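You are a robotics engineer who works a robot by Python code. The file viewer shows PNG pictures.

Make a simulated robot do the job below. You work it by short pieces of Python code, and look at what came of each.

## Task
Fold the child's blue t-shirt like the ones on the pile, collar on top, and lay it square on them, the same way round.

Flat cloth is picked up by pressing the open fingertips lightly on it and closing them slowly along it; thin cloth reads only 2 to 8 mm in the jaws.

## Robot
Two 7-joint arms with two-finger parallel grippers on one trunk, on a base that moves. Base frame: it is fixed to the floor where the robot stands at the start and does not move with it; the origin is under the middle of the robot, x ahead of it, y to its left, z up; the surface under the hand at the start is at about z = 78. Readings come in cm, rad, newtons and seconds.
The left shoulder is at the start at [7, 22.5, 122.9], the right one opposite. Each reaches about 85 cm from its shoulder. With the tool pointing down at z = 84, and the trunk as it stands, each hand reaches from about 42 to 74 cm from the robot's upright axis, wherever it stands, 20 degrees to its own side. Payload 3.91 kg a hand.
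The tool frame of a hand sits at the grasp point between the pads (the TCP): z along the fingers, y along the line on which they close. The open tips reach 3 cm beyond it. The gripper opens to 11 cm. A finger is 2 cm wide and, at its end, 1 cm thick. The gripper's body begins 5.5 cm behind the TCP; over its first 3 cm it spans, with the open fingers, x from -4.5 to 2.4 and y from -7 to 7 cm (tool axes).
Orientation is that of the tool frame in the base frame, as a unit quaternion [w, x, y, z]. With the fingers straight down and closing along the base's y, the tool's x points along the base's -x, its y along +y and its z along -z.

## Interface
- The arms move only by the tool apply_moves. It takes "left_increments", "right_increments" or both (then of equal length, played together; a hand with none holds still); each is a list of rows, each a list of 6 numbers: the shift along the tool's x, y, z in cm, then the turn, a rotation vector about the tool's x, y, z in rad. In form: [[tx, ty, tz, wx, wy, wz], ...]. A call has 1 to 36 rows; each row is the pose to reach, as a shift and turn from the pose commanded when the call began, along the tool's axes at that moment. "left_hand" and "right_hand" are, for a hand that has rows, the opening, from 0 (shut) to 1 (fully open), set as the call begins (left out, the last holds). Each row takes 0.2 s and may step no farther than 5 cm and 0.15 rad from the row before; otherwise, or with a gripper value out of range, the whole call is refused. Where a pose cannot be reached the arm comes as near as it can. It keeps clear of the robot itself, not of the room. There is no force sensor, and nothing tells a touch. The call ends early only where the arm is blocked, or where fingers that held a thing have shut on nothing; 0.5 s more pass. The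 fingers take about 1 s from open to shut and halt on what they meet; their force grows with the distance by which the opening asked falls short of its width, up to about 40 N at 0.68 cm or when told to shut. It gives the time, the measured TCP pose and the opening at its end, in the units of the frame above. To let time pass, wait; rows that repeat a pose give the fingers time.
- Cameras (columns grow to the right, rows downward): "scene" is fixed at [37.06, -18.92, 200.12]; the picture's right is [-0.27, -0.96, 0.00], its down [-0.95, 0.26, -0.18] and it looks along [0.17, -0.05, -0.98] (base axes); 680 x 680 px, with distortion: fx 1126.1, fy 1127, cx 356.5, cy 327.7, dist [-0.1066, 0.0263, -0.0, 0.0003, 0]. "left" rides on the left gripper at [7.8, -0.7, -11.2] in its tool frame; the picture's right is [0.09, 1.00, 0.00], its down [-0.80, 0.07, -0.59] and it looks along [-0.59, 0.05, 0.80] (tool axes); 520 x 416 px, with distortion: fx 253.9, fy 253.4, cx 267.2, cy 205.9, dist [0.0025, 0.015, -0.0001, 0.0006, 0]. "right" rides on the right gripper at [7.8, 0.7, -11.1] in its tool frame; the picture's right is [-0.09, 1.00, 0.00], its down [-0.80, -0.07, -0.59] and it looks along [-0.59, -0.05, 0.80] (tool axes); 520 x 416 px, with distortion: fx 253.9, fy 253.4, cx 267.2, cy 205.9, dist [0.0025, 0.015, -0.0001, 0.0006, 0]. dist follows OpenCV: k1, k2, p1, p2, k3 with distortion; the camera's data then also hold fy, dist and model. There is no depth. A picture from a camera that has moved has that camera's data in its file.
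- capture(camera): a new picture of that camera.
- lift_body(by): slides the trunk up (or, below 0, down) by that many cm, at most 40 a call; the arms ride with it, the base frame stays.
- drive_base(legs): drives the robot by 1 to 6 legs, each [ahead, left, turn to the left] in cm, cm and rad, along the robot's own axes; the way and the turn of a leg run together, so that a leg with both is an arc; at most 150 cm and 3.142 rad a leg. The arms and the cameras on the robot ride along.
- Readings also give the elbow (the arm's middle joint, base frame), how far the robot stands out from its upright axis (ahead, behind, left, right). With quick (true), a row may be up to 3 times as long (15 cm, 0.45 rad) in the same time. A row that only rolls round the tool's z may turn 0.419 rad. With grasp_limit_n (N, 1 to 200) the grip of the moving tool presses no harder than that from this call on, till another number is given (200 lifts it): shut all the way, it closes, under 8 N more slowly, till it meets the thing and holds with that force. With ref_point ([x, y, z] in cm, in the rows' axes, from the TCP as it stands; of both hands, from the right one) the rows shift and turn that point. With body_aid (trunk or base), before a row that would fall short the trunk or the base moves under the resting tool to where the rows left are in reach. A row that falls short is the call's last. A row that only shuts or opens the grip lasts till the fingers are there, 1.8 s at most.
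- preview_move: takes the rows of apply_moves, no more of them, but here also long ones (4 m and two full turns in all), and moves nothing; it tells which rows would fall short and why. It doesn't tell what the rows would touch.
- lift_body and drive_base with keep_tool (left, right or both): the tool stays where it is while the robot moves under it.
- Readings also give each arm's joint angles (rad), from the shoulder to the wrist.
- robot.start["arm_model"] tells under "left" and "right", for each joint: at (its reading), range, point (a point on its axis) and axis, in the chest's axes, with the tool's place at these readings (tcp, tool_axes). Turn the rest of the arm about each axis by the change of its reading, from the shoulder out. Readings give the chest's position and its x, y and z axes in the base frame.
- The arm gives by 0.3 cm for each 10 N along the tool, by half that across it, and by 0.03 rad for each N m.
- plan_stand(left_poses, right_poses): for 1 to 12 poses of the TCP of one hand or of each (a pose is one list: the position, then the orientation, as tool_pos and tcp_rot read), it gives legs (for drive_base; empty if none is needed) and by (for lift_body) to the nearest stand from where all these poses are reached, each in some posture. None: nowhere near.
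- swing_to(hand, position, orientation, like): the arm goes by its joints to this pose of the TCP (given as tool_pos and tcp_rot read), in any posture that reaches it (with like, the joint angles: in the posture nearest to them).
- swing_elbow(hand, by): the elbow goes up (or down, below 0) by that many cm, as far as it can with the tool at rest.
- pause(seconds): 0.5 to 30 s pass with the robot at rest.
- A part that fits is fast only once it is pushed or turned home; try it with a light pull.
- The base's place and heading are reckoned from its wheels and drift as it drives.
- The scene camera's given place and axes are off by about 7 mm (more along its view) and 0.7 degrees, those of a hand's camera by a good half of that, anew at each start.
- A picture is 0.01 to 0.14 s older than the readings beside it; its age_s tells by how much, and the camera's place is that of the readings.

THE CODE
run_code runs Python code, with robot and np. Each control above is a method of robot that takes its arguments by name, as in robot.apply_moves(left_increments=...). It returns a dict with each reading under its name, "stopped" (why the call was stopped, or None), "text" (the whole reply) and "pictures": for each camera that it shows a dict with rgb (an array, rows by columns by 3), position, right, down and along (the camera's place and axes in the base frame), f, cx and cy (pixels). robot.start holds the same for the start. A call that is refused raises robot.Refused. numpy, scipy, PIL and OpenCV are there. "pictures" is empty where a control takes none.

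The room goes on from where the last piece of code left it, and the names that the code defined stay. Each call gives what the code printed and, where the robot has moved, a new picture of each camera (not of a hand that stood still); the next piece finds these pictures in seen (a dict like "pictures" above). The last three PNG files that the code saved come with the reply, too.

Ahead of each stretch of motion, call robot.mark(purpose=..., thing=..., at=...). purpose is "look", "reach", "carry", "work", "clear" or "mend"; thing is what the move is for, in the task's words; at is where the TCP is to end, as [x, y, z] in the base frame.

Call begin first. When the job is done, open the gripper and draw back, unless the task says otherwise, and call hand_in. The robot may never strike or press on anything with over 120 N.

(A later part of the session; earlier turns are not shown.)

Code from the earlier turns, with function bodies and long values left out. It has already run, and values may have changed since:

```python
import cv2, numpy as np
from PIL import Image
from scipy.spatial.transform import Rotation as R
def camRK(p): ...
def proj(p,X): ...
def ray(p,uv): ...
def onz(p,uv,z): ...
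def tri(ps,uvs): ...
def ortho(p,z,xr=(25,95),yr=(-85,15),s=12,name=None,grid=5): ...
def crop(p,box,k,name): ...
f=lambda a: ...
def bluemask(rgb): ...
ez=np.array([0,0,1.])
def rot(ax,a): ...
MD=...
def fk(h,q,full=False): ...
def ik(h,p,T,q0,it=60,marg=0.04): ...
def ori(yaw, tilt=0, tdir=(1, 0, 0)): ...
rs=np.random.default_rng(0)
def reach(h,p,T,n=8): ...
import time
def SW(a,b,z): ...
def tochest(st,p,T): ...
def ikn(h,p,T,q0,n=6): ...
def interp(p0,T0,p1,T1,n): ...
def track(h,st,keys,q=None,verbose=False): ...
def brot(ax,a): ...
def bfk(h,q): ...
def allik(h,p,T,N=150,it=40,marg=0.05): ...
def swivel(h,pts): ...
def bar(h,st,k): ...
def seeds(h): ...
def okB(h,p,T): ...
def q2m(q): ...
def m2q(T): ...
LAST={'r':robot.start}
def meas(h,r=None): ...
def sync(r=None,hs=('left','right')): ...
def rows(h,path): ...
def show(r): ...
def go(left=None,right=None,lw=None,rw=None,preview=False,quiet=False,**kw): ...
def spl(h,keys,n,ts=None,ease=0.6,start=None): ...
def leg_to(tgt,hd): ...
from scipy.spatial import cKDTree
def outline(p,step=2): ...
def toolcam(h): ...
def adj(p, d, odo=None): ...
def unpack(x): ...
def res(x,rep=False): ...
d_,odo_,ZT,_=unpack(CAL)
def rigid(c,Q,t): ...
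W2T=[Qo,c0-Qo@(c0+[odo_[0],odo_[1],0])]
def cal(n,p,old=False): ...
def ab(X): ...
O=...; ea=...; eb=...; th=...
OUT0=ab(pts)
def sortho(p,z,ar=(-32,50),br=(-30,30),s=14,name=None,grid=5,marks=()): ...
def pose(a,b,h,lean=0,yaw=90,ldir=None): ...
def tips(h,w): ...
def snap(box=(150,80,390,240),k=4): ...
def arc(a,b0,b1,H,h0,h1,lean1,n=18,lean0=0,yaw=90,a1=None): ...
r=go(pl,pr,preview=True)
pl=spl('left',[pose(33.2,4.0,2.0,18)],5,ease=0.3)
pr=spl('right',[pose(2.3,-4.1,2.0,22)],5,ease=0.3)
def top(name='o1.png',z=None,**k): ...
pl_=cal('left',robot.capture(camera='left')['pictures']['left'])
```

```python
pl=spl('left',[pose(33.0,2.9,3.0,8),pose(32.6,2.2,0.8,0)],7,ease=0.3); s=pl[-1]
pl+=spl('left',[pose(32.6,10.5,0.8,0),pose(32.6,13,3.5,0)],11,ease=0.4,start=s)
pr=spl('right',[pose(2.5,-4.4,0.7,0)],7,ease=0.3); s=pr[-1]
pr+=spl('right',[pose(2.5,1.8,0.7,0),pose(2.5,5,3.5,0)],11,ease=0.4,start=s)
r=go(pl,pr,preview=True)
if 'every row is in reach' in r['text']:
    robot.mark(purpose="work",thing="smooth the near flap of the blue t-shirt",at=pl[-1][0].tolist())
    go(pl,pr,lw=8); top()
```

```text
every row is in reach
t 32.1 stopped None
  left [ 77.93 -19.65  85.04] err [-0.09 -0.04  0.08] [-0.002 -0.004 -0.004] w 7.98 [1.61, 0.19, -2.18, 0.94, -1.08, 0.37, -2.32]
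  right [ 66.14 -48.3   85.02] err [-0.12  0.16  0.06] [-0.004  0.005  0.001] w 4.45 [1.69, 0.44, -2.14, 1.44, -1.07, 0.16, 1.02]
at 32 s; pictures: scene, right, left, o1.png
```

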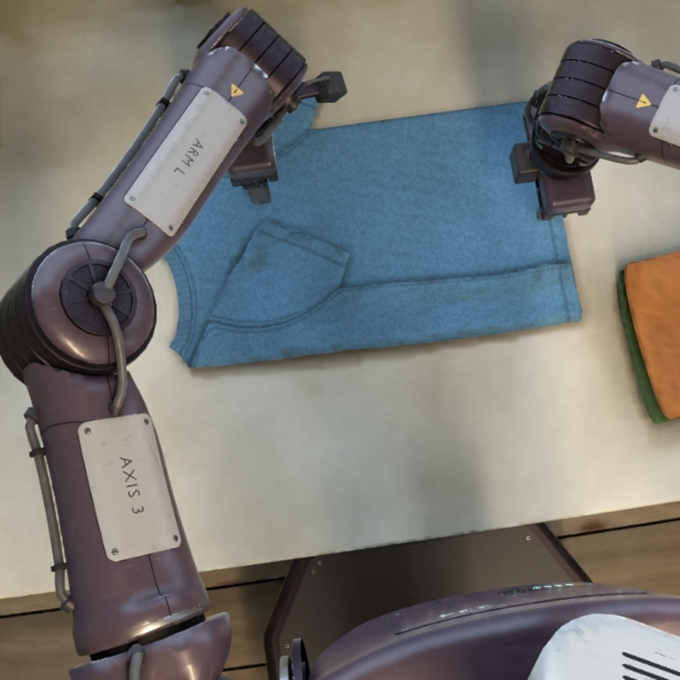

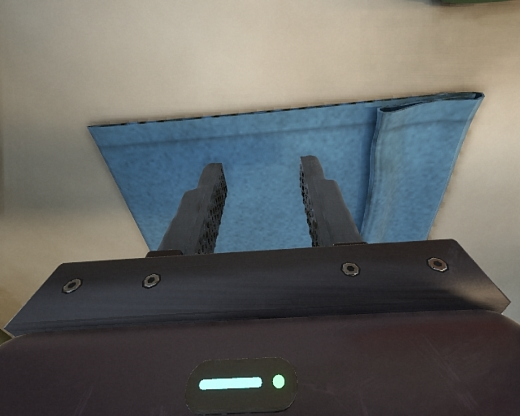

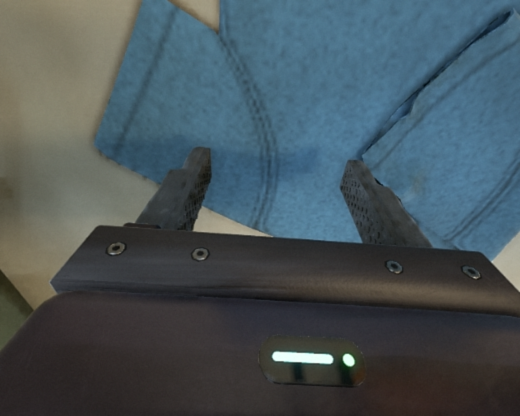

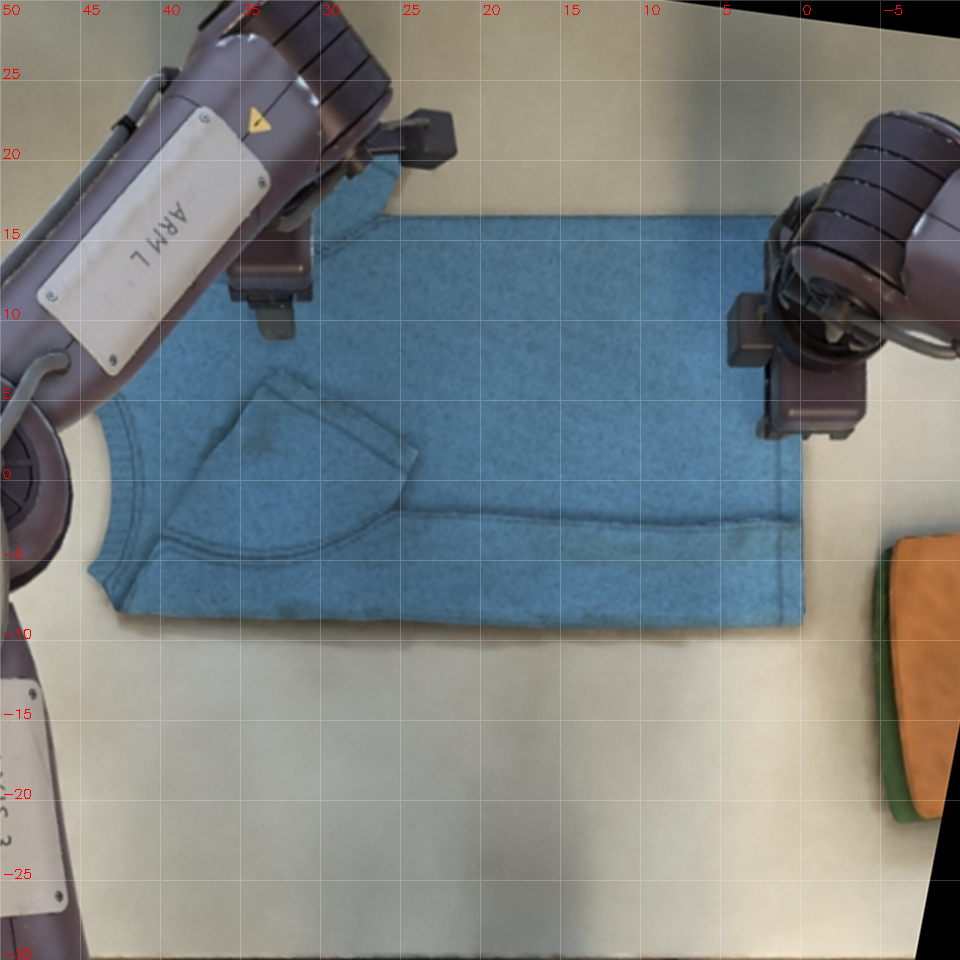

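```python
robot.mark(purpose="reach",thing="far sleeve and hem corner of the blue t-shirt",at=pose(32.6,21,3.5)[0].tolist())
r=robot.drive_base(legs=[[8.0,0.0,0.0]]); sync(r); print(r['text'])
print(ab(meas('left')[0]),ab(meas('right')[0]))
```

```text
clock: 33.8
left_tool_pos: [85.96, -20.64, 84.9]
left_tcp_rot: [-0.001, -0.659, 0.752, -0.001]
left_grip_width: 7.98
left_joint angles: [1.609, 0.185, -2.178, 0.935, -1.082, 0.37, -2.32]
left_elbow: [62.9, -5.4, 122.9]
right_tool_pos: [74.28, -49.29, 84.97]
right_tcp_rot: [-0.002, -0.662, 0.75, 0.0]
right_grip_width: 4.45
right_joint angles: [1.686, 0.445, -2.142, 1.443, -1.066, 0.161, 1.016]
right_elbow: [53.7, -65.0, 125.0]
trunk travel left (down, up): [-72.4, 21.6]
robot x, y, heading: [23.29, -27.14, -0.118]
stands out: [67.0, 26.0, 34.0, 42.0]
chest position: [24.03, -27.38, 122.87]
chest axes: [[0.993, -0.1183, -0.0063], [0.1183, 0.993, 0.0003], [0.0062, -0.0011, 1.0]]
[[32.58855555 21.01083547]] [[ 2.68886656 13.05762868]]
at 34 s; pictures: scene, right, left
```

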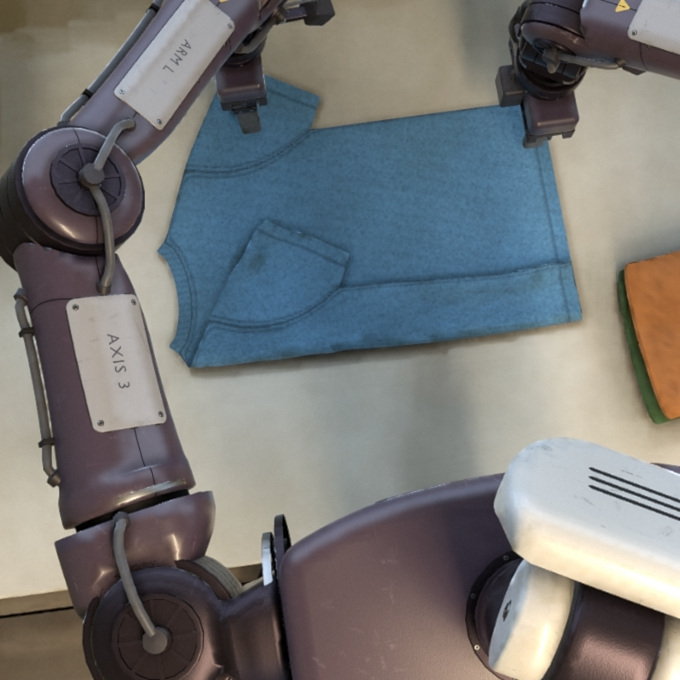

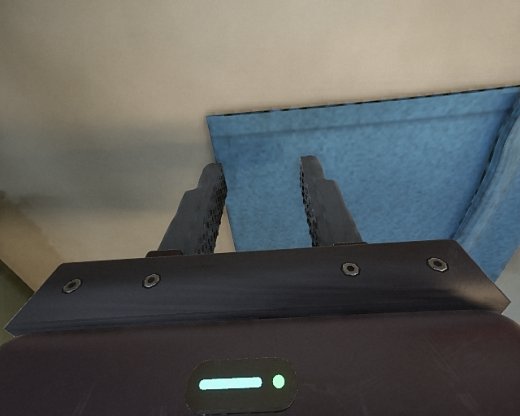

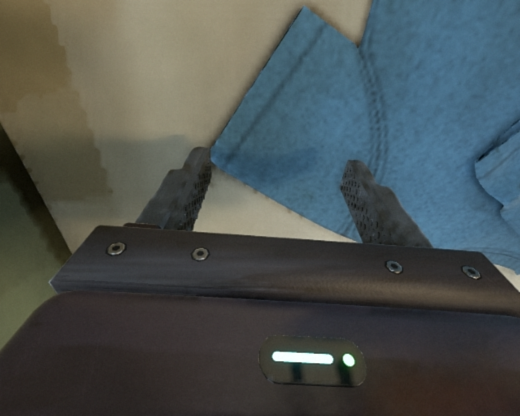

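```python
P4=dict(seen)
ps=cal('scene',P4['scene']); A=ab(onz(ps,outline(P4['scene'],1),ZT)); REF=np.r_[A,OUT0[(OUT0[:,1]>18)|((OUT0[:,0]<5)&(OUT0[:,1]>10))]]
def fitoff(h,pic,REF,z=None):
    B=ab(onz(cal(h,pic),outline(pic,1),ZT if z is None else z)); t=cKDTree(REF); off=np.zeros(2)
    for it in range(10):
        dd,j=t.query(B+off); k=dd<(1.0 if it<5 else 0.4); nb=t.query(REF[j],12)[1]; Aa=REF[nb]-REF[nb].mean(1,keepdims=True); nn=np.linalg.svd(Aa)[2][:,1]
        e=((REF[j]-B-off)*nn).sum(1); off+=np.linalg.lstsq(nn[k],e[k],rcond=None)[0]
    return off,k.sum(),e[k].std()
for h in('left','right'): print(h,fitoff(h,P4[h],REF))
a=sortho(cal('left',P4['left']),ZT,ar=(24,40),br=(13,29),s=36,marks=REF,grid=2)
b=sortho(cal('right',P4['right']),ZT,ar=(-6,10),br=(6,22),s=36,marks=REF,grid=2)
Image.fromarray(np.hstack([a,b])).save('o1.png')
```

```text
left (array([ 0.05828   , -0.12006167]), np.int64(135), np.float64(0.032056417249378896))
right (array([-0.00889584, -0.14211975]), np.int64(349), np.float64(0.029751070546958674))
at 34 s; pictures: o1.png
```

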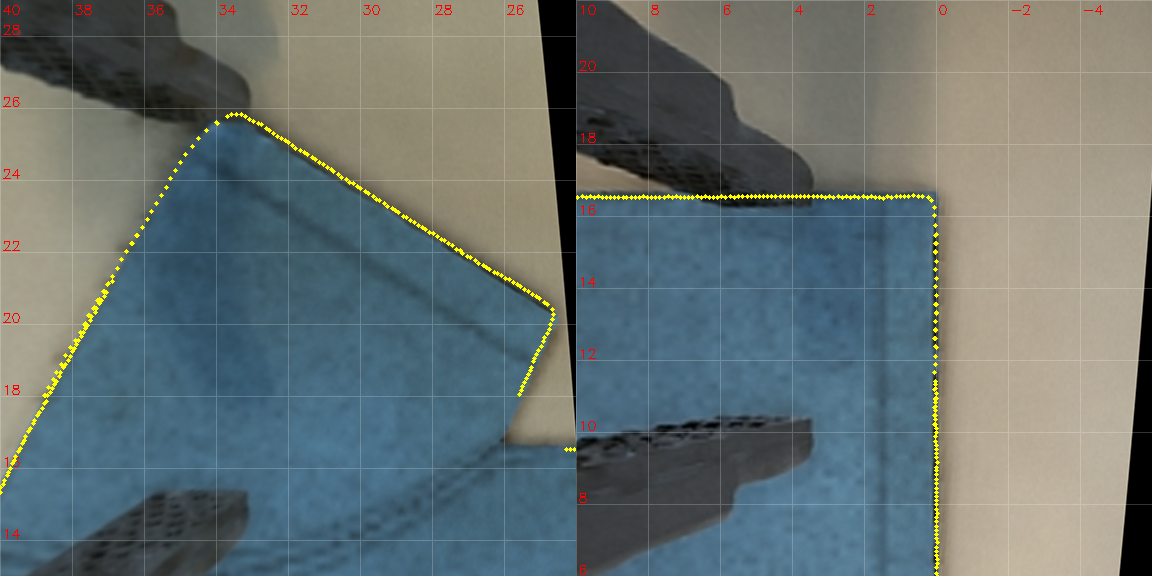

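```python
O=O+0.13*eb; W2T[1]=W2T[1]+0.13*eb
pl=spl('left',[pose(33.2,22.55,1.2),pose(33.2,22.6,-0.42)],9); pr=spl('right',[pose(2.3,14.2,1.2),pose(2.3,14.2,-0.45)],9)
r=go(pl,pr,preview=True)
if 'every row is in reach' in r['text']:
    robot.mark(purpose="reach",thing="far sleeve and hem corner of the blue t-shirt",at=pl[-1][0].tolist())
    go(pl,pr,lw=3.6,rw=3.2); snap(); print(LAST['r']['chest position'])
```

```text
every row is in reach
t 35.8 stopped None
  left [ 87.79 -20.3   81.43] err [ 0.05 -0.05  0.39] [-0.003  0.    -0.004] w 3.57 [1.5, 0.07, -2.26, 0.67, -1.03, 0.47, -2.39]
  right [ 75.43 -49.84  81.2 ] err [-0.06 -0.    0.19] [-0.003  0.003  0.003] w 3.23 [1.6, 0.39, -2.16, 1.3, -1.01, 0.16, 0.96]
[23.79, -27.38, 122.89]
at 36 s; pictures: scene, right, left, hands.png
```

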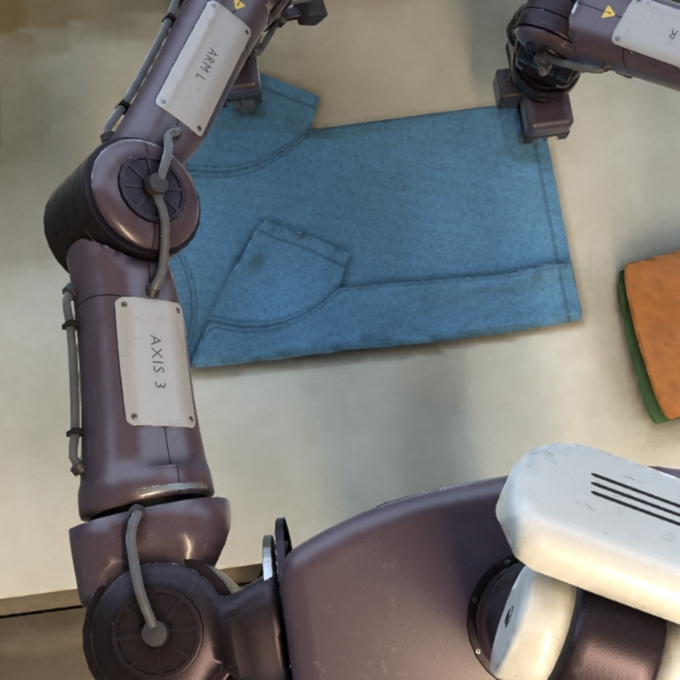

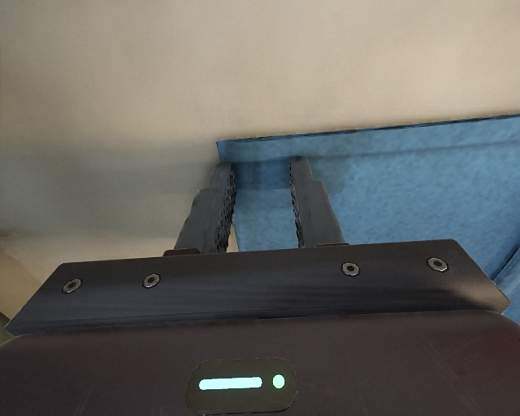

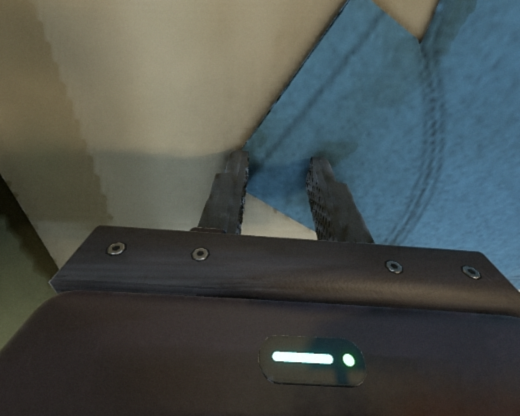

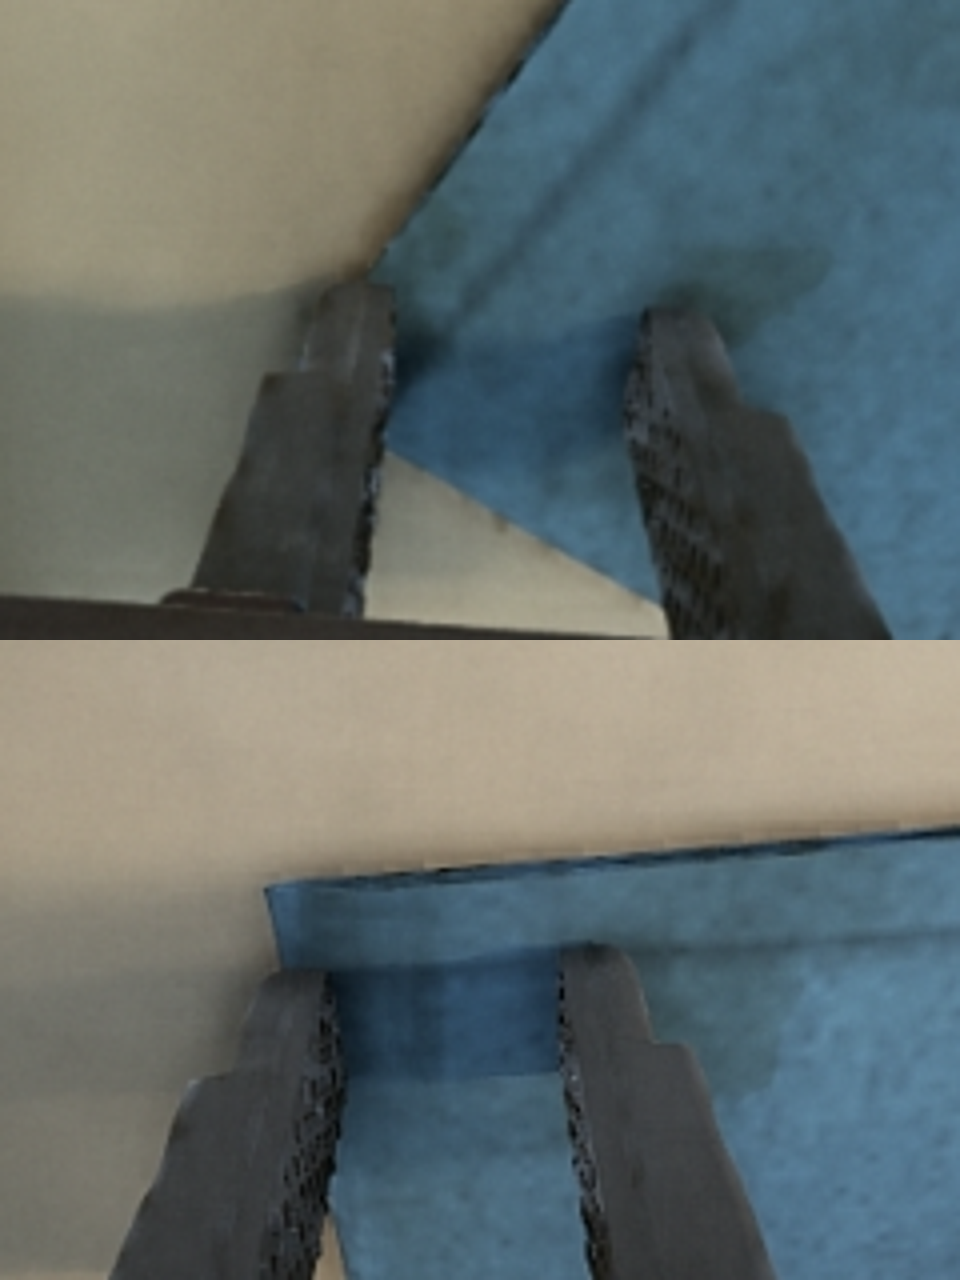

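```python
robot.mark(purpose="reach",thing="far sleeve and hem corner of the blue t-shirt",at=pose(33.2,21.1,-0.3)[0].tolist())
for wl,wr in ((2.8,2.5),(2.0,1.9),(1.3,1.3),(0,0)):
    bl=20.8+max(wl,0.6)/2; br=12.6+max(wr,0.6)/2
    n=2 if wl else 3
    r=go([pose(33.2,bl,-0.3)]*n,[pose(2.3,br,-0.45)]*n,lw=wl,rw=wr,quiet=wl>0)
snap()
if min(r['left_grip_width'],r['right_grip_width'])>0.22:
    pl=arc(33.2,21.1,-0.8,8.4,-0.1,1.9,-32); pr=arc(2.3,12.9,5.9,2.4,-0.1,1.4,-32)
    r=go(pl,pr,preview=True)
    if 'every row is in reach' in r['text']:
        robot.mark(purpose="work",thing="fold the far side of the blue t-shirt",at=pl[-1][0].tolist())
        go(pl,pr); top()
```

```text
t 40.4 stopped None
  left [ 86.25 -20.11  81.45] err [-0.   -0.05  0.29] [ 0.001 -0.004 -0.002] w 0.27 [1.53, 0.14, -2.21, 0.83, -1.03, 0.38, -2.34]
  right [ 74.2  -49.61  81.21] err [-0.    0.06  0.2 ] [-0.003  0.    -0.   ] w 0.49 [1.6, 0.42, -2.15, 1.37, -1.01, 0.13, 0.98]
every row is in reach
t 44.6 stopped None
  left [ 62.79 -17.04  82.88] err [-0.16  0.04 -0.02] [-0.001 -0.003  0.   ] w 0.27 [1.5, 0.75, -2.22, 2.23, -0.81, -0.99, -1.92]
  right [ 65.54 -48.54  82.41] err [-0.14  0.04  0.01] [-0.003 -0.003 -0.002] w 0.46 [1.54, 0.76, -2.19, 2.06, -0.73, -0.83, 1.08]
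at 45 s; pictures: scene, right, left, hands.png, o1.png
```

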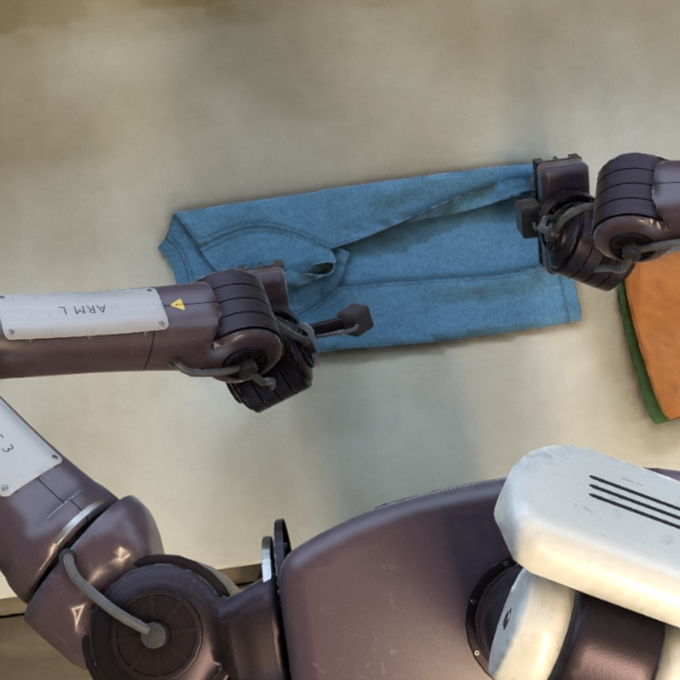

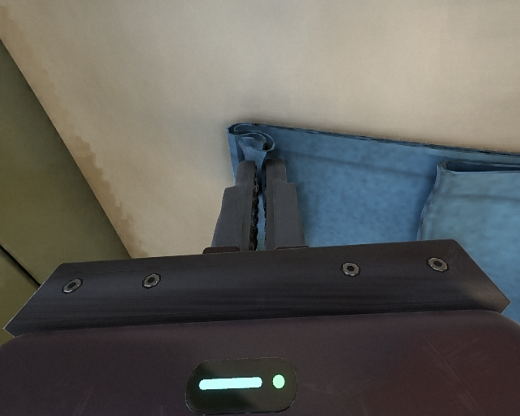

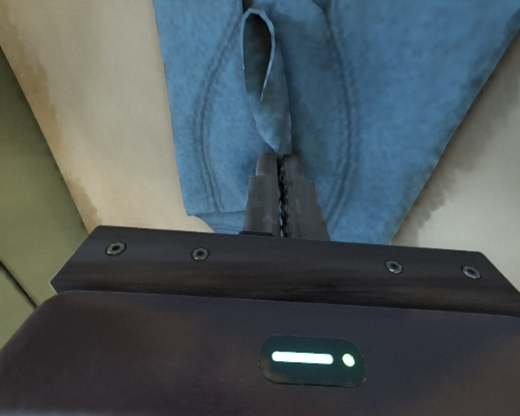

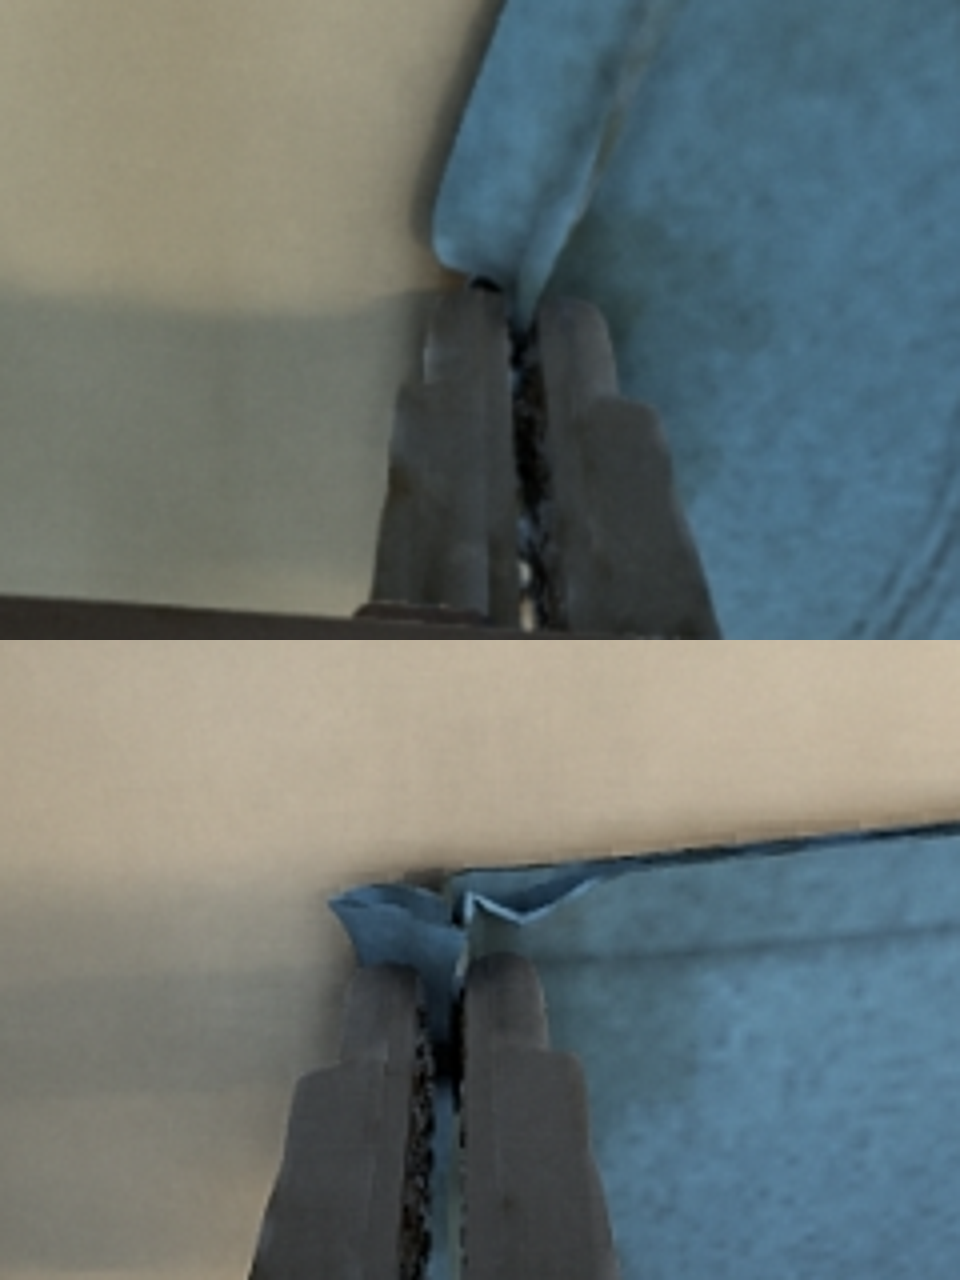

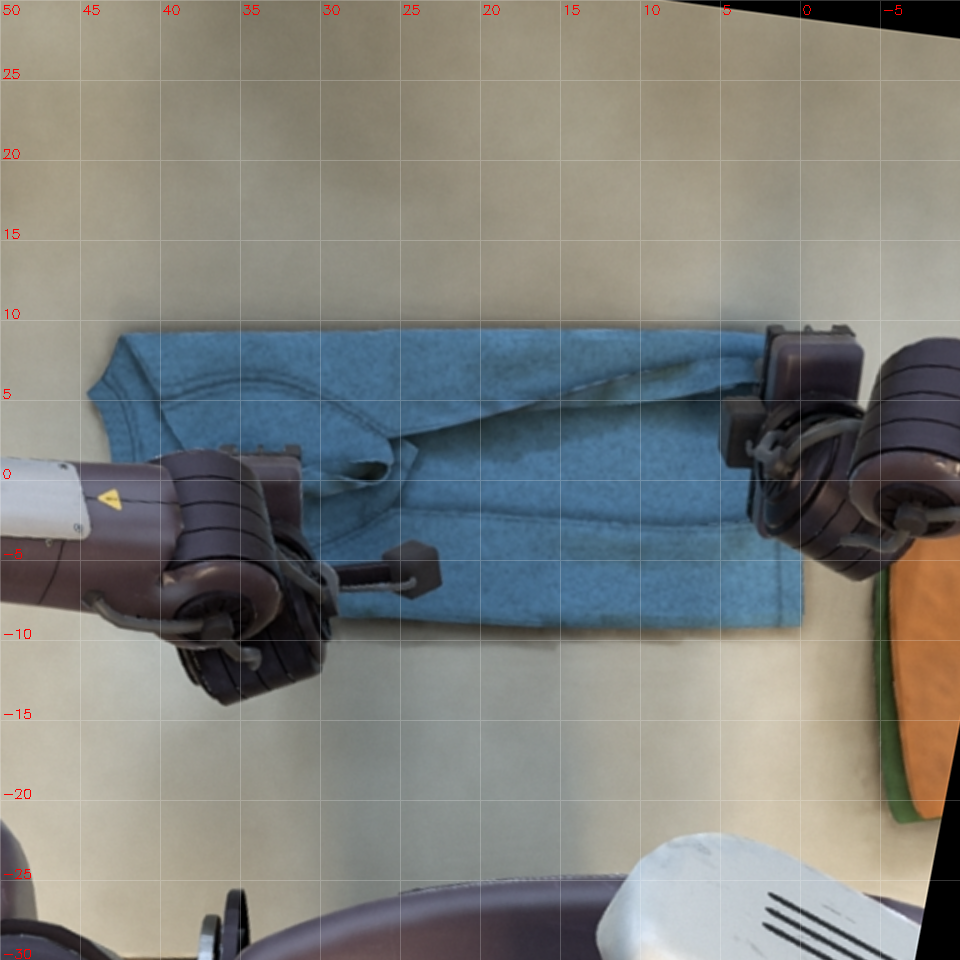

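```python
pl=spl('left',[pose(33.0,-1.4,3.0,-14),pose(32.7,-1.3,2.0,10)],9,ease=0.2); s=pl[-1]
pl+=spl('left',[pose(32.7,-10.0,2.0,10),pose(33.5,-11.5,6,5)],11,ease=0.4,start=s)
pr=spl('right',[pose(2.4,4.8,2.2,-14),pose(2.5,4.4,1.2,10)],9,ease=0.2); s=pr[-1]
pr+=spl('right',[pose(2.5,-1.0,1.2,10),pose(2.5,-3.5,6,5)],11,ease=0.4,start=s)
r=go(pl,pr,preview=True)
if 'every row is in reach' in r['text']:
    robot.mark(purpose="work",thing="smooth the far flap of the blue t-shirt",at=pl[-1][0].tolist())
    go(pl,pr,lw=7,rw=4.4); top()
```

```text
every row is in reach
t 48.9 stopped None
  left [ 54.03 -15.61  87.43] err [-0.19  0.05 -0.02] [ 0.001 -0.007 -0.   ] w 6.99 [1.6, 0.78, -1.98, 2.3, -1.27, -0.16, -1.67]
  right [ 58.14 -47.37  87.51] err [-0.08  0.06  0.06] [-0.    -0.002 -0.003] w 4.37 [1.64, 0.74, -1.97, 2.05, -1.25, -0.03, 1.29]
at 49 s; pictures: scene, right, left, o1.png
```

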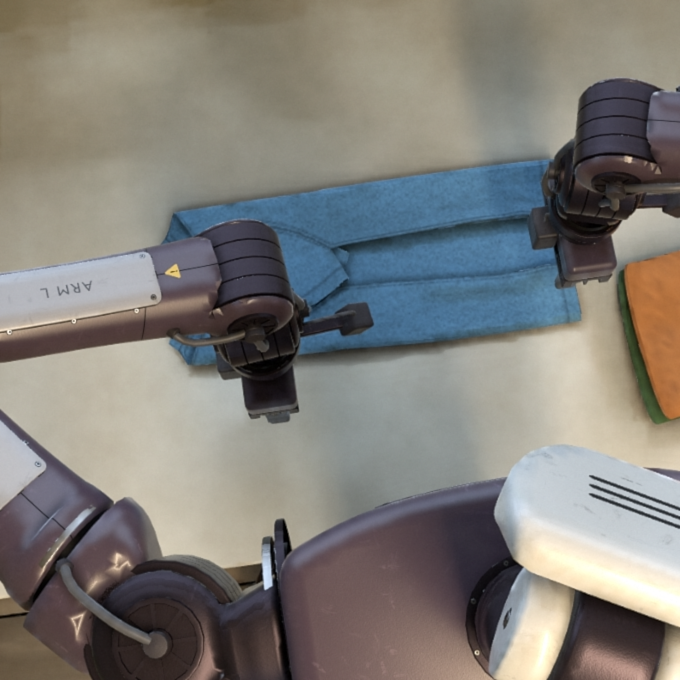

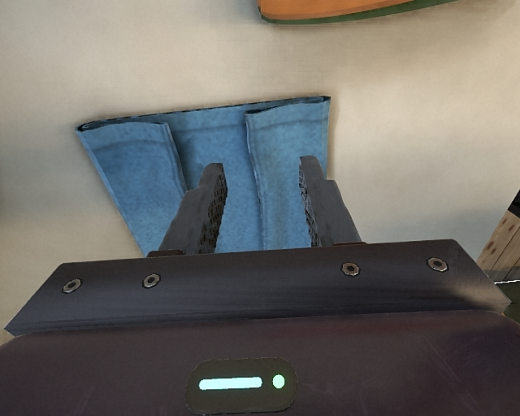

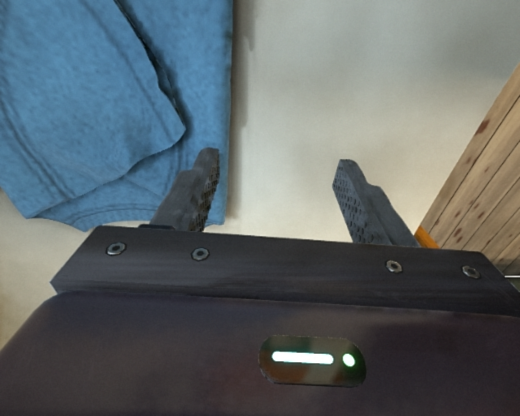

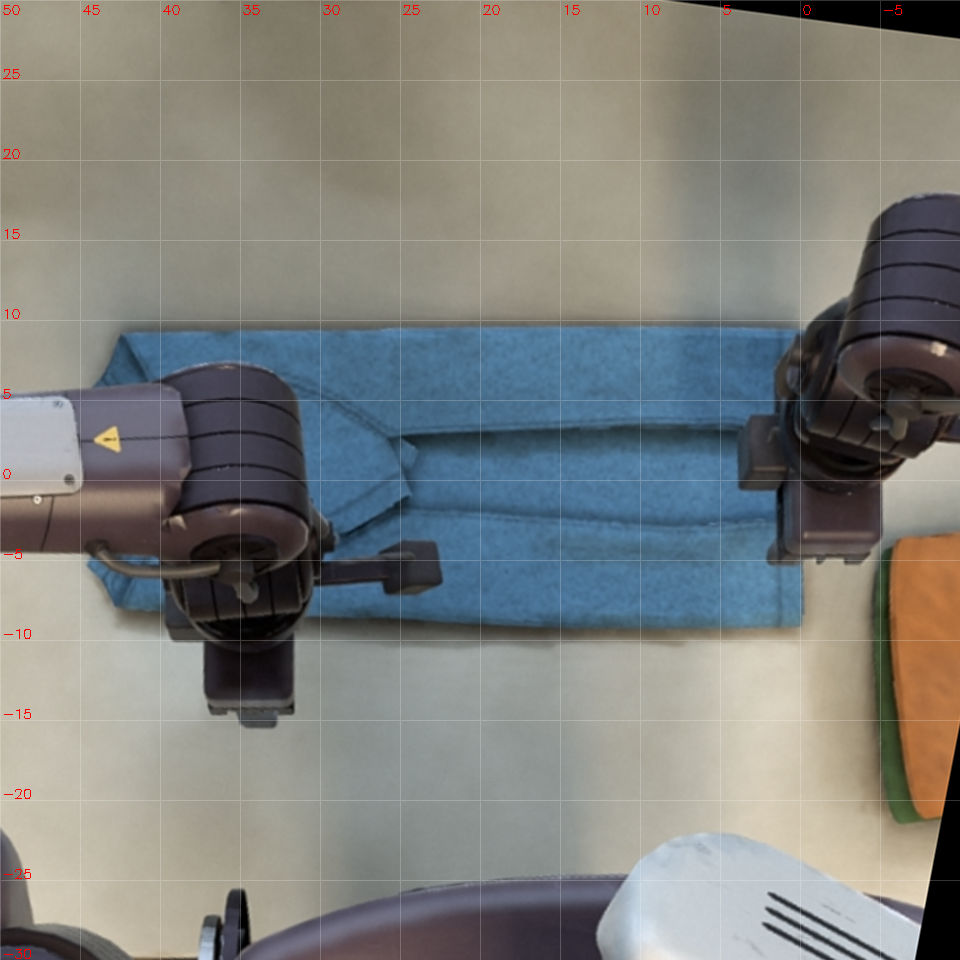

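```python
def pose2(a,b,h,la=0,lb=0,yaw=0,tw=0):
    # tips at (a,b,h); body leans la deg toward +a and lb deg toward +b; tw turns all of it about the vertical
    T=rot((0,0,1),np.radians(tw))@rot(np.cross(ez,ea),np.radians(la))@ori(np.degrees(th)+yaw,lb,eb)
    return SW(a,b,ZT+h)-3*T[:,2],T
def segd(p1,q1,p2,q2):
    s=np.linspace(0,1,9)[:,None]; A=p1+(q1-p1)*s; d=q2-p2; t=np.clip((A-p2)@d/(d@d+1e-9),0,1)[:,None]
    return np.linalg.norm(A-(p2+t*d),axis=1).min()
def caps(h,q):
    p,T,pts,axs=fk(h,q,True); z=T[:,2]
    return [(pts[1],pts[3],6),(pts[3],pts[4],5),(pts[4]-2*axs[4],pts[4]+2*axs[4],5),(pts[4],p-12*z,4.6),(p-8*z-4.5*T[:,1]-T[:,0],p-8*z+4.5*T[:,1]-T[:,0],3.5),(p-12*z,p-12*z+8*T[:,0],2.5),(p-5*z,p+2*z,1.5)]
def clear(ql,qr):
    return min(segd(a[0],a[1],b[0],b[1])-a[2]-b[2] for a in caps('left',ql) for b in caps('right',qr))
def sim(st,KLs,KRs,q0=None,verbose=False):
    q={h:np.array(LAST['r'][h+'_joint angles']) for h in MD} if q0 is None else dict(q0); out=[]
    for kl,kr in zip(KLs,KRs):
        es=[]
        for h,k in(('left',kl),('right',kr)):
            p,T=fk(h,q[h]); p1,T1=tochest(st,*k)
            for pp,TT in interp(p,T,p1,T1,3): q[h],e=ikn(h,pp,TT,q[h],1)
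            es.append(e)
        c=clear(q['left'],q['right']); out.append((es[0],es[1],c))
        if verbose: print(np.round(out[-1],1),q['left'].round(2),q['right'].round(2))
    return np.array(out),q
def pair(a,h,la=0,bc=0.3,hw=6.8,tw=0,lbn=-16,lbf=0):
    s,c=np.sin(np.radians(tw)),np.cos(np.radians(tw))
    return pose2(a+hw*s,bc+hw*c,h,la,lbf,180,tw),pose2(a-hw*s,bc-hw*c,h,la,lbn,0,tw)
K1=[pair(2.5,4),pair(2.5,0),pair(21,15,10),pair(39,2.5,20),pair(46,2,0),pair(41,0,10),pair(32,16,0),pair(22,25,0)]
t0=time.time(); out=[]
for hd in (0,-15,-30,-45):
  for a0 in (20,26,32,38,44):
    for b0 in (-40,-45):
        st=(a0,b0,hd,123); o,_=sim(st,[k[0] for k in K1],[k[1] for k in K1])
        out.append((st,o)); print(st,'L',o[:,0].max().round(1),'R',o[:,1].max().round(1),'clear',o[:,2].min().round(1))
print(time.time()-t0)
```

```text
(20, -40, 0, 123) L 2.3 R 10.1 clear -0.9
(20, -45, 0, 123) L 8.9 R 7.7 clear -7.1
(26, -40, 0, 123) L 6.3 R 9.4 clear -0.9
(26, -45, 0, 123) L 9.4 R 6.8 clear -7.5
(32, -40, 0, 123) L 10.8 R 8.4 clear -0.6
(32, -45, 0, 123) L 13.2 R 6.0 clear 0.3
(38, -40, 0, 123) L 15.5 R 8.7 clear -0.3
(38, -45, 0, 123) L 21.7 R 6.0 clear 0.7
(44, -40, 0, 123) L 19.1 R 8.0 clear 1.2
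(44, -45, 0, 123) L 21.5 R 5.6 clear 0.1
(20, -40, -15, 123) L 0.0 R 12.1 clear 0.3
(20, -45, -15, 123) L 0.0 R 6.6 clear 2.6
(26, -40, -15, 123) L 0.0 R 8.8 clear 2.2
(26, -45, -15, 123) L 1.9 R 6.4 clear 2.2
(32, -40, -15, 123) L 10.3 R 6.5 clear -5.4
(32, -45, -15, 123) L 8.9 R 6.5 clear -5.0
(38, -40, -15, 123) L 10.8 R 5.5 clear -6.5
(38, -45, -15, 123) L 13.7 R 2.9 clear -6.0
(44, -40, -15, 123) L 18.0 R 5.2 clear -3.2
(44, -45, -15, 123) L 22.1 R 2.5 clear -3.9
(20, -40, -30, 123) L 0.0 R 16.7 clear 4.3
(20, -45, -30, 123) L 0.0 R 10.5 clear 5.6
(26, -40, -30, 123) L 0.0 R 12.8 clear 4.2
(26, -45, -30, 123) L 0.0 R 6.3 clear 5.8
(32, -40, -30, 123) L 0.0 R 9.2 clear 5.1
(32, -45, -30, 123) L 0.0 R 5.2 clear 3.8
(38, -40, -30, 123) L 2.0 R 5.8 clear 4.1
(38, -45, -30, 123) L 3.0 R 5.5 clear 3.9
(44, -40, -30, 123) L 6.1 R 2.7 clear 4.3
(44, -45, -30, 123) L 6.8 R 2.5 clear 4.1
(20, -40, -45, 123) L 0.0 R 11.1 clear 4.0
(20, -45, -45, 123) L 0.0 R 13.3 clear 5.4
(26, -40, -45, 123) L 0.0 R 7.1 clear 4.4
(26, -45, -45, 123) L 0.0 R 9.4 clear 5.7
(32, -40, -45, 123) L 0.4 R 5.2 clear 6.8
(32, -45, -45, 123) L 0.0 R 5.7 clear 6.4
(38, -40, -45, 123) L 0.0 R 5.2 clear 6.6
(38, -45, -45, 123) L 0.0 R 3.7 clear 6.6
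(44, -40, -45, 123) L 0.3 R 5.2 clear 4.3
(44, -45, -45, 123) L 2.4 R 3.8 clear 3.7
19.41959571838379
at 49 s; pictures: none, as the robot has not moved
```

```python
np.set_printoptions(linewidth=200,suppress=True)
for st in [(36,-45,-30,123),(36,-45,-30,130),(38,-45,-45,128)]:
    print(st); sim(st,[k[0] for k in K1],[k[1] for k in K1],verbose=True)
```

```text
(36, -45, -30, 123)
[1.1 0.  3.5] [ 1.52 -0.36 -2.53  0.47 -0.93  0.76  0.08] [ 1.46  0.64 -1.84  1.74 -1.01 -0.28  2.09]
[1.7 0.  3.8] [ 1.42 -0.36 -2.53  0.41 -0.9   0.7   0.07] [ 1.37  0.61 -1.85  1.66 -0.93 -0.32  2.02]
[0.  0.  5.1] [ 1.87  0.6  -2.01  1.66 -1.11  0.22  0.02] [ 1.78  0.01 -1.8   1.83 -1.38 -0.17  2.84]
[0.  0.  7.7] [ 1.63  1.26 -2.14  1.88 -0.76  0.03 -0.48] [ 0.43 -0.36 -1.32  1.28 -0.48 -1.8   1.21]
[0.  0.  7.7] [ 1.62  1.18 -2.09  1.85 -1.11 -0.1  -0.41] [ 0.31 -0.36 -1.26  1.33 -0.29 -1.56  1.06]
[0.  0.  7.7] [ 1.49  1.17 -2.01  1.81 -0.92 -0.07 -0.45] [ 0.38 -0.3  -1.32  1.32 -0.26 -1.63  1.05]
[0.  0.  7.7] [ 1.85  0.82 -1.92  1.8  -1.39  0.16 -0.09] [ 0.27 -0.25 -0.96  1.86 -0.1  -1.97  0.55]
[0.  5.3 8.5] [ 2.08  0.45 -2.01  1.54 -1.39  0.47 -0.02] [ 0.33 -0.09 -0.8   2.1   0.21 -1.97  0.13]
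(36, -45, -30, 130)
[2.4 0.  4. ] [ 1.35 -0.36 -2.53  0.37 -0.86  0.66  0.06] [ 1.31  0.59 -1.87  1.6  -0.87 -0.34  1.96]
[3.4 0.  4.3] [ 1.26 -0.36 -2.53  0.3  -0.82  0.6   0.05] [ 1.21  0.55 -1.86  1.5  -0.79 -0.36  1.88]
[0.  0.  4.7] [ 1.66  0.6  -1.96  1.58 -1.06  0.08 -0.05] [ 1.54  0.01 -1.82  1.73 -1.38 -0.39  2.75]
[0.  0.  7.7] [ 1.37  1.16 -2.08  1.73 -0.6   0.   -0.55] [ 0.47 -0.36 -1.43  1.09 -0.44 -1.61  1.28]
[0.  0.  7.7] [ 1.39  1.1  -2.04  1.7  -0.96 -0.16 -0.48] [ 0.38 -0.35 -1.34  1.13 -0.4  -1.35  1.25]
[0.  0.  7.7] [ 1.26  1.08 -1.95  1.65 -0.78 -0.1  -0.53] [ 0.43 -0.32 -1.4   1.11 -0.36 -1.43  1.22]
[0.  0.  7.7] [ 1.62  0.81 -1.85  1.73 -1.33 -0.   -0.14] [ 0.15 -0.23 -0.85  1.77 -0.57 -1.81  0.88]
[0.  1.3 7.8] [ 1.86  0.49 -1.9   1.53 -1.39  0.26 -0.03] [ 0.23 -0.13 -0.75  2.02  0.   -1.97  0.24]
(38, -45, -45, 128)
[0.  0.  7.4] [ 1.34 -0.05 -1.92  0.36 -1.23  0.22 -0.3 ] [ 1.35  0.25 -1.84  1.34 -0.93 -0.21  1.84]
[0.  0.  5.2] [ 1.29 -0.15 -2.36  0.29 -1.    0.58 -0.06] [ 1.26  0.22 -1.85  1.24 -0.87 -0.23  1.76]
[0.  0.  6.4] [ 1.59  1.01 -1.79  1.8  -1.2  -0.03 -0.01] [ 1.52 -0.19 -1.73  1.55 -1.39 -0.37  2.49]
[0.  2.1 9.2] [ 1.25  1.57 -1.97  1.91 -0.59 -0.04 -0.56] [ 0.41 -0.36 -1.64  1.22  0.19 -1.57  0.61]
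[0.  2.2 9.5] [ 1.24  1.51 -1.89  1.89 -0.96 -0.21 -0.47] [ 0.28 -0.36 -1.44  1.23 -0.26 -1.36  0.95]
[0.  1.3 8.6] [ 1.15  1.46 -1.87  1.85 -0.73 -0.14 -0.5 ] [ 0.33 -0.36 -1.52  1.17 -0.03 -1.42  0.76]
[0.  0.  7.7] [ 1.65  1.21 -1.81  1.94 -1.41 -0.03 -0.06] [ 0.22 -0.31 -1.07  1.67 -0.16 -1.78  0.47]
[0.  1.1 7.5] [ 2.04  0.83 -2.05  1.77 -1.39  0.28  0.1 ] [ 0.28 -0.36 -0.8   1.83 -0.14 -1.97  0.18]
at 49 s; pictures: none, as the robot has not moved
```

```python
def bik(h,ps,Ts,K=6,it=35,marg=0.08):
    m=MD[h]; lo=m['rng'][:,0]+marg; hi=m['rng'][:,1]-marg; lo[2]=lo[2]; hi[2]=-1.45; lo[0]=0.7; hi[4]=0
    n=len(ps); p=np.repeat(ps,K,0); T=np.repeat(Ts,K,0); N=n*K
    q=np.array([1.6,0.4,-2.05,1.5,-1.1,0,0.2 if h=='left' else 2.2])+rs.normal(0,0.2,(N,7)); q=np.clip(q,lo,hi)
    for _ in range(it):
        pp,TT,pts,axs=bfk(h,q)
        e=np.c_[p-pp,25*R.from_matrix(T@TT.transpose(0,2,1)).as_rotvec()]
        J=np.concatenate([np.cross(axs,pp[:,None]-pts),25*axs],2).transpose(0,2,1); free=np.ones((N,7))
        for k in range(3):
            Jf=J*free[:,None]; dq=np.einsum('nij,ni->nj',Jf,np.linalg.solve(Jf@Jf.transpose(0,2,1)+1*np.eye(6),e[...,None])[...,0])
            if k<2: free*=~(((q<=lo+1e-6)&(dq<0))|((q>=hi-1e-6)&(dq>0)))
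        nn=np.abs(dq).max(1,keepdims=True); dq*=np.minimum(1,0.3/(nn+1e-9)); q=np.clip(q+dq,lo,hi)
    E=np.linalg.norm(e,axis=1).reshape(n,K); q=q.reshape(n,K,7)
    sc=np.where(E<0.1,np.abs(q[:,:,2]+2.1),10+E); j=sc.argmin(1)
    return q[np.arange(n),j],E[np.arange(n),j]
def span(st,h,la,aa,**k):
    KK=[pair(a,h,la,**k) for a in aa]; Q={};E={}
    for i,hh in enumerate(('left','right')):
        c=[tochest(st,*x[i]) for x in KK]; Q[hh],E[hh]=bik(hh,np.array([x[0] for x in c]),np.array([x[1] for x in c]))
    s=''
    for i in range(len(aa)):
        if E['left'][i]>0.1 and E['right'][i]>0.1: s+='  .'
        elif E['left'][i]>0.1: s+='  L'
        elif E['right'][i]>0.1: s+='  R'
        else: s+='%3d'%int(np.floor(clear(Q['left'][i],Q['right'][i])))
    return s
aa=np.arange(-36,25,3)
for b0 in (-40,-45):
  for hd in (0,-15,-30):
    for cz in (123,133):
        print('b0',b0,'hd',hd,'cz',cz); print('         ',''.join('%3d'%a for a in aa))
        for h,la in ((0,0),(2,20),(5,-30),(15,0),(25,0)): print('%4d %4d'%(h,la),span((0,b0,hd,cz),h,la,aa))
```

```text
b0 -40 hd 0 cz 123
          -36-33-30-27-24-21-18-15-12 -9 -6 -3  0  3  6  9 12 15 18 21 24
   0    0   L  L  L  L  L  L  L  L  1  R  R  R  R  R  R  R  R  R  R  R  R
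   2   20   L  L  L  .  .  R  R  R  R  R  R  R  R  R  R  R  R  R  R  R  R
   5  -30   L  L  L  L  L  L  L  L  L  L  L  L  L  L  0  1  1  1  1  2  2
  15    0   L  .  .  .  .  .  .  .  R  R  R  R  R  R  R  R  R  R  R  R  R
  25    0   .  .  .  .  .  .  .  .  R  R  R  R  R  R  R  R  R  R  R  R  R
b0 -40 hd 0 cz 133
          -36-33-30-27-24-21-18-15-12 -9 -6 -3  0  3  6  9 12 15 18 21 24
   0    0   L  L  L  L  L  L  L  L  L  4  2  2  2  2  2  3  3  3  3  R  R
   2   20   L  L  L  L  L  L  R  R  R  R  R  R  R  R  R  R  R  R  R  R  R
   5  -30   L  L  L  L  L  L  L  L  L  L  L  L  L  L  L  3  2  4  4  4  4
  15    0   L  L  L  L  L  L  L  .  R  R  R  R  R  R  R  R  R  R  R  R  R
  25    0   L  .  .  .  .  .  .  .  R  R  R  R  R  R  R  R  R  R  R  R  R
b0 -40 hd -15 cz 123
          -36-33-30-27-24-21-18-15-12 -9 -6 -3  0  3  6  9 12 15 18 21 24
   0    0   L  L  L  L  L  3  2  2  2  2  2  R  R  R  R  R  R  R  R  R  R
   2   20   L  L  1  2  R  R  R  R  R  R  R  R  R  R  R  R  R  R  R  R  R
   5  -30   L  L  L  L  L  L  L  L  L  L  L  2  2  2  2  2  2  3  3  3  4
  15    0   L  L  L  L  3  3  R  R  R  R  R  R  R  R  R  R  R  R  R  R  R
  25    0   L  L  L  L  L  4  R  R  R  R  R  R  R  R  R  R  R  R  R  .  .
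b0 -40 hd -15 cz 133
          -36-33-30-27-24-21-18-15-12 -9 -6 -3  0  3  6  9 12 15 18 21 24
   0    0   L  L  L  L  L  L  4  4  3  3  3  4  4  4  4  5  4  R  R  R  R
   2   20   L  L  L  2  2  2  2  R  R  R  R  R  R  R  R  R  R  R  R  R  R
   5  -30   L  L  L  L  L  L  L  L  L  L  L  4  4  4  4  4  5  5  5  6  7
  15    0   L  L  L  L  L  2  2  2  2  R  R  R  R  R  R  R  R  R  R  R  R
  25    0   L  L  L  L  3  3  R  R  R  R  R  R  R  R  R  R  R  R  R  R  R
b0 -40 hd -30 cz 123
          -36-33-30-27-24-21-18-15-12 -9 -6 -3  0  3  6  9 12 15 18 21 24
   0    0   L  L  5  4  4  4  5  4  5  5  5  5  5  4  R  R  R  R  R  R  R
   2   20   4  4  4  4  4  4  4  R  R  R  R  R  R  R  R  R  R  R  R  R  R
   5  -30   L  L  L  L  L  L  L  L  4  4  4  4  4  4  4  4  4  5  5  .  .
  15    0   L  4  4  4  5  4  5  4  R  R  R  R  R  R  R  R  .  .  .  .  .
  25    0   L  4  5  5  5  5  5  5  R  R  R  R  R  R  R  .  .  .  .  .  .
b0 -40 hd -30 cz 133
          -36-33-30-27-24-21-18-15-12 -9 -6 -3  0  3  6  9 12 15 18 21 24
   0    0   L  L  L  5  6  6  5  6  5  5  6  5  5  6  6  R  R  R  R  R  R
   2   20   4  5  5  5  4  4  4  4  4  4  R  R  R  R  R  R  R  R  R  R  R
   5  -30   L  L  L  L  L  L  L  L  4  5  5  6  6  6  6  6  6  7  7  R  R
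  15    0   L  4  4  4  4  4  4  4  4  4  4  4  R  R  R  R  R  R  R  R  R
  25    0   L  4  4  5  4  4  5  4  R  R  R  R  R  R  R  R  .  .  .  .  .
b0 -45 hd 0 cz 123
          -36-33-30-27-24-21-18-15-12 -9 -6 -3  0  3  6  9 12 15 18 21 24
   0    0   L  L  L  L  L  L  L  L  L  3  1  R  R  R  R  R  R  R  R  R  R
   2   20   L  L  L  L  .  .  R  R  R  R  R  R  R  R  R  R  R  R  R  R  R
   5  -30   L  L  L  L  L  L  L  L  L  L  L  L  L  L  L  1  1  2  2  3  3
  15    0   L  L  L  L  L  L  .  .  .  R  R  R  R  R  R  R  R  R  R  R  R
  25    0   .  .  .  L  L  L  .  .  .  R  R  R  R  R  R  R  R  R  R  R  R
b0 -45 hd 0 cz 133
          -36-33-30-27-24-21-18-15-12 -9 -6 -3  0  3  6  9 12 15 18 21 24
   0    0   L  L  L  L  L  L  L  L  L  L  L  2  2  2  2  3  3  3  3  R  R
   2   20   L  L  L  L  L  L  L  R  R  R  R  R  R  R  R  R  R  R  R  R  R
   5  -30   L  L  L  L  L  L  L  L  L  L  L  L  L  L  L  L  3  4  4  4  4
  15    0   L  L  L  L  L  L  L  L  .  R  R  R  R  R  R  R  R  R  R  R  R
  25    0   L  L  L  L  L  L  .  .  .  R  R  R  R  R  R  R  R  R  R  R  R
b0 -45 hd -15 cz 123
          -36-33-30-27-24-21-18-15-12 -9 -6 -3  0  3  6  9 12 15 18 21 24
   0    0   L  L  L  L  L  L  3  3  3  3  3  3  3  3  4  4  R  R  R  R  R
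   2   20   L  L  1  1  2  2  R  R  R  R  R  R  R  R  R  R  R  R  R  R  R
   5  -30   L  L  L  L  L  L  L  L  L  L  L  L  2  2  3  3  3  3  4  4  5
  15    0   L  L  L  L  L  3  3  3  R  R  R  R  R  R  R  R  R  R  R  R  R
  25    0   L  L  L  L  L  3  5  R  R  R  R  R  R  R  R  R  R  R  R  R  .
b0 -45 hd -15 cz 133
          -36-33-30-27-24-21-18-15-12 -9 -6 -3  0  3  6  9 12 15 18 21 24
   0    0   L  L  L  L  L  L  L  2  3  4  4  4  4  4  4  4  6  R  R  R  R
   2   20   L  L  L  L  1  2  2  2  2  3  3  3  R  R  R  R  R  R  R  R  R
   5  -30   L  L  L  L  L  L  L  L  L  L  L  L  4  4  5  5  5  6  6  5  6
  15    0   L  L  L  L  L  L  2  3  3  3  2  R  R  R  R  R  R  R  R  R  R
  25    0   L  L  L  L  L  3  3  3  R  R  R  R  R  R  R  R  R  R  R  R  R
b0 -45 hd -30 cz 123
          -36-33-30-27-24-21-18-15-12 -9 -6 -3  0  3  6  9 12 15 18 21 24
   0    0   L  L  3  4  4  4  4  4  4  5  5  6  5  4  R  R  R  R  R  R  R
   2   20   4  4  4  4  4  4  4  5  5  R  R  R  R  R  R  R  R  R  R  R  R
   5  -30   L  L  L  L  L  L  L  L  L  4  4  4  4  4  5  5  5  5  6  .  .
  15    0   L  L  4  4  4  5  4  5  5  5  5  4  R  R  R  R  R  .  .  .  .
  25    0   L  L  4  5  5  5  5  5  5  5  R  R  R  R  R  .  .  .  .  .  .
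b0 -45 hd -30 cz 133
          -36-33-30-27-24-21-18-15-12 -9 -6 -3  0  3  6  9 12 15 18 21 24
   0    0   L  L  L  L  4  5  5  5  5  5  6  6  6  6  R  R  R  R  R  R  R
   2   20   3  4  4  4  4  4  4  4  4  4  5  R  R  R  R  R  R  R  R  R  R
   5  -30   L  L  L  L  L  L  L  L  L  5  5  6  6  6  7  6  7  7  R  R  R
  15    0   L  L  4  4  4  4  4  4  5  5  5  5  5  R  R  R  R  R  R  R  R
  25    0   L  L  4  4  4  4  4  4  5  5  5  4  R  R  R  R  R  .  .  .  .
at 49 s; pictures: none, as the robot has not moved
```

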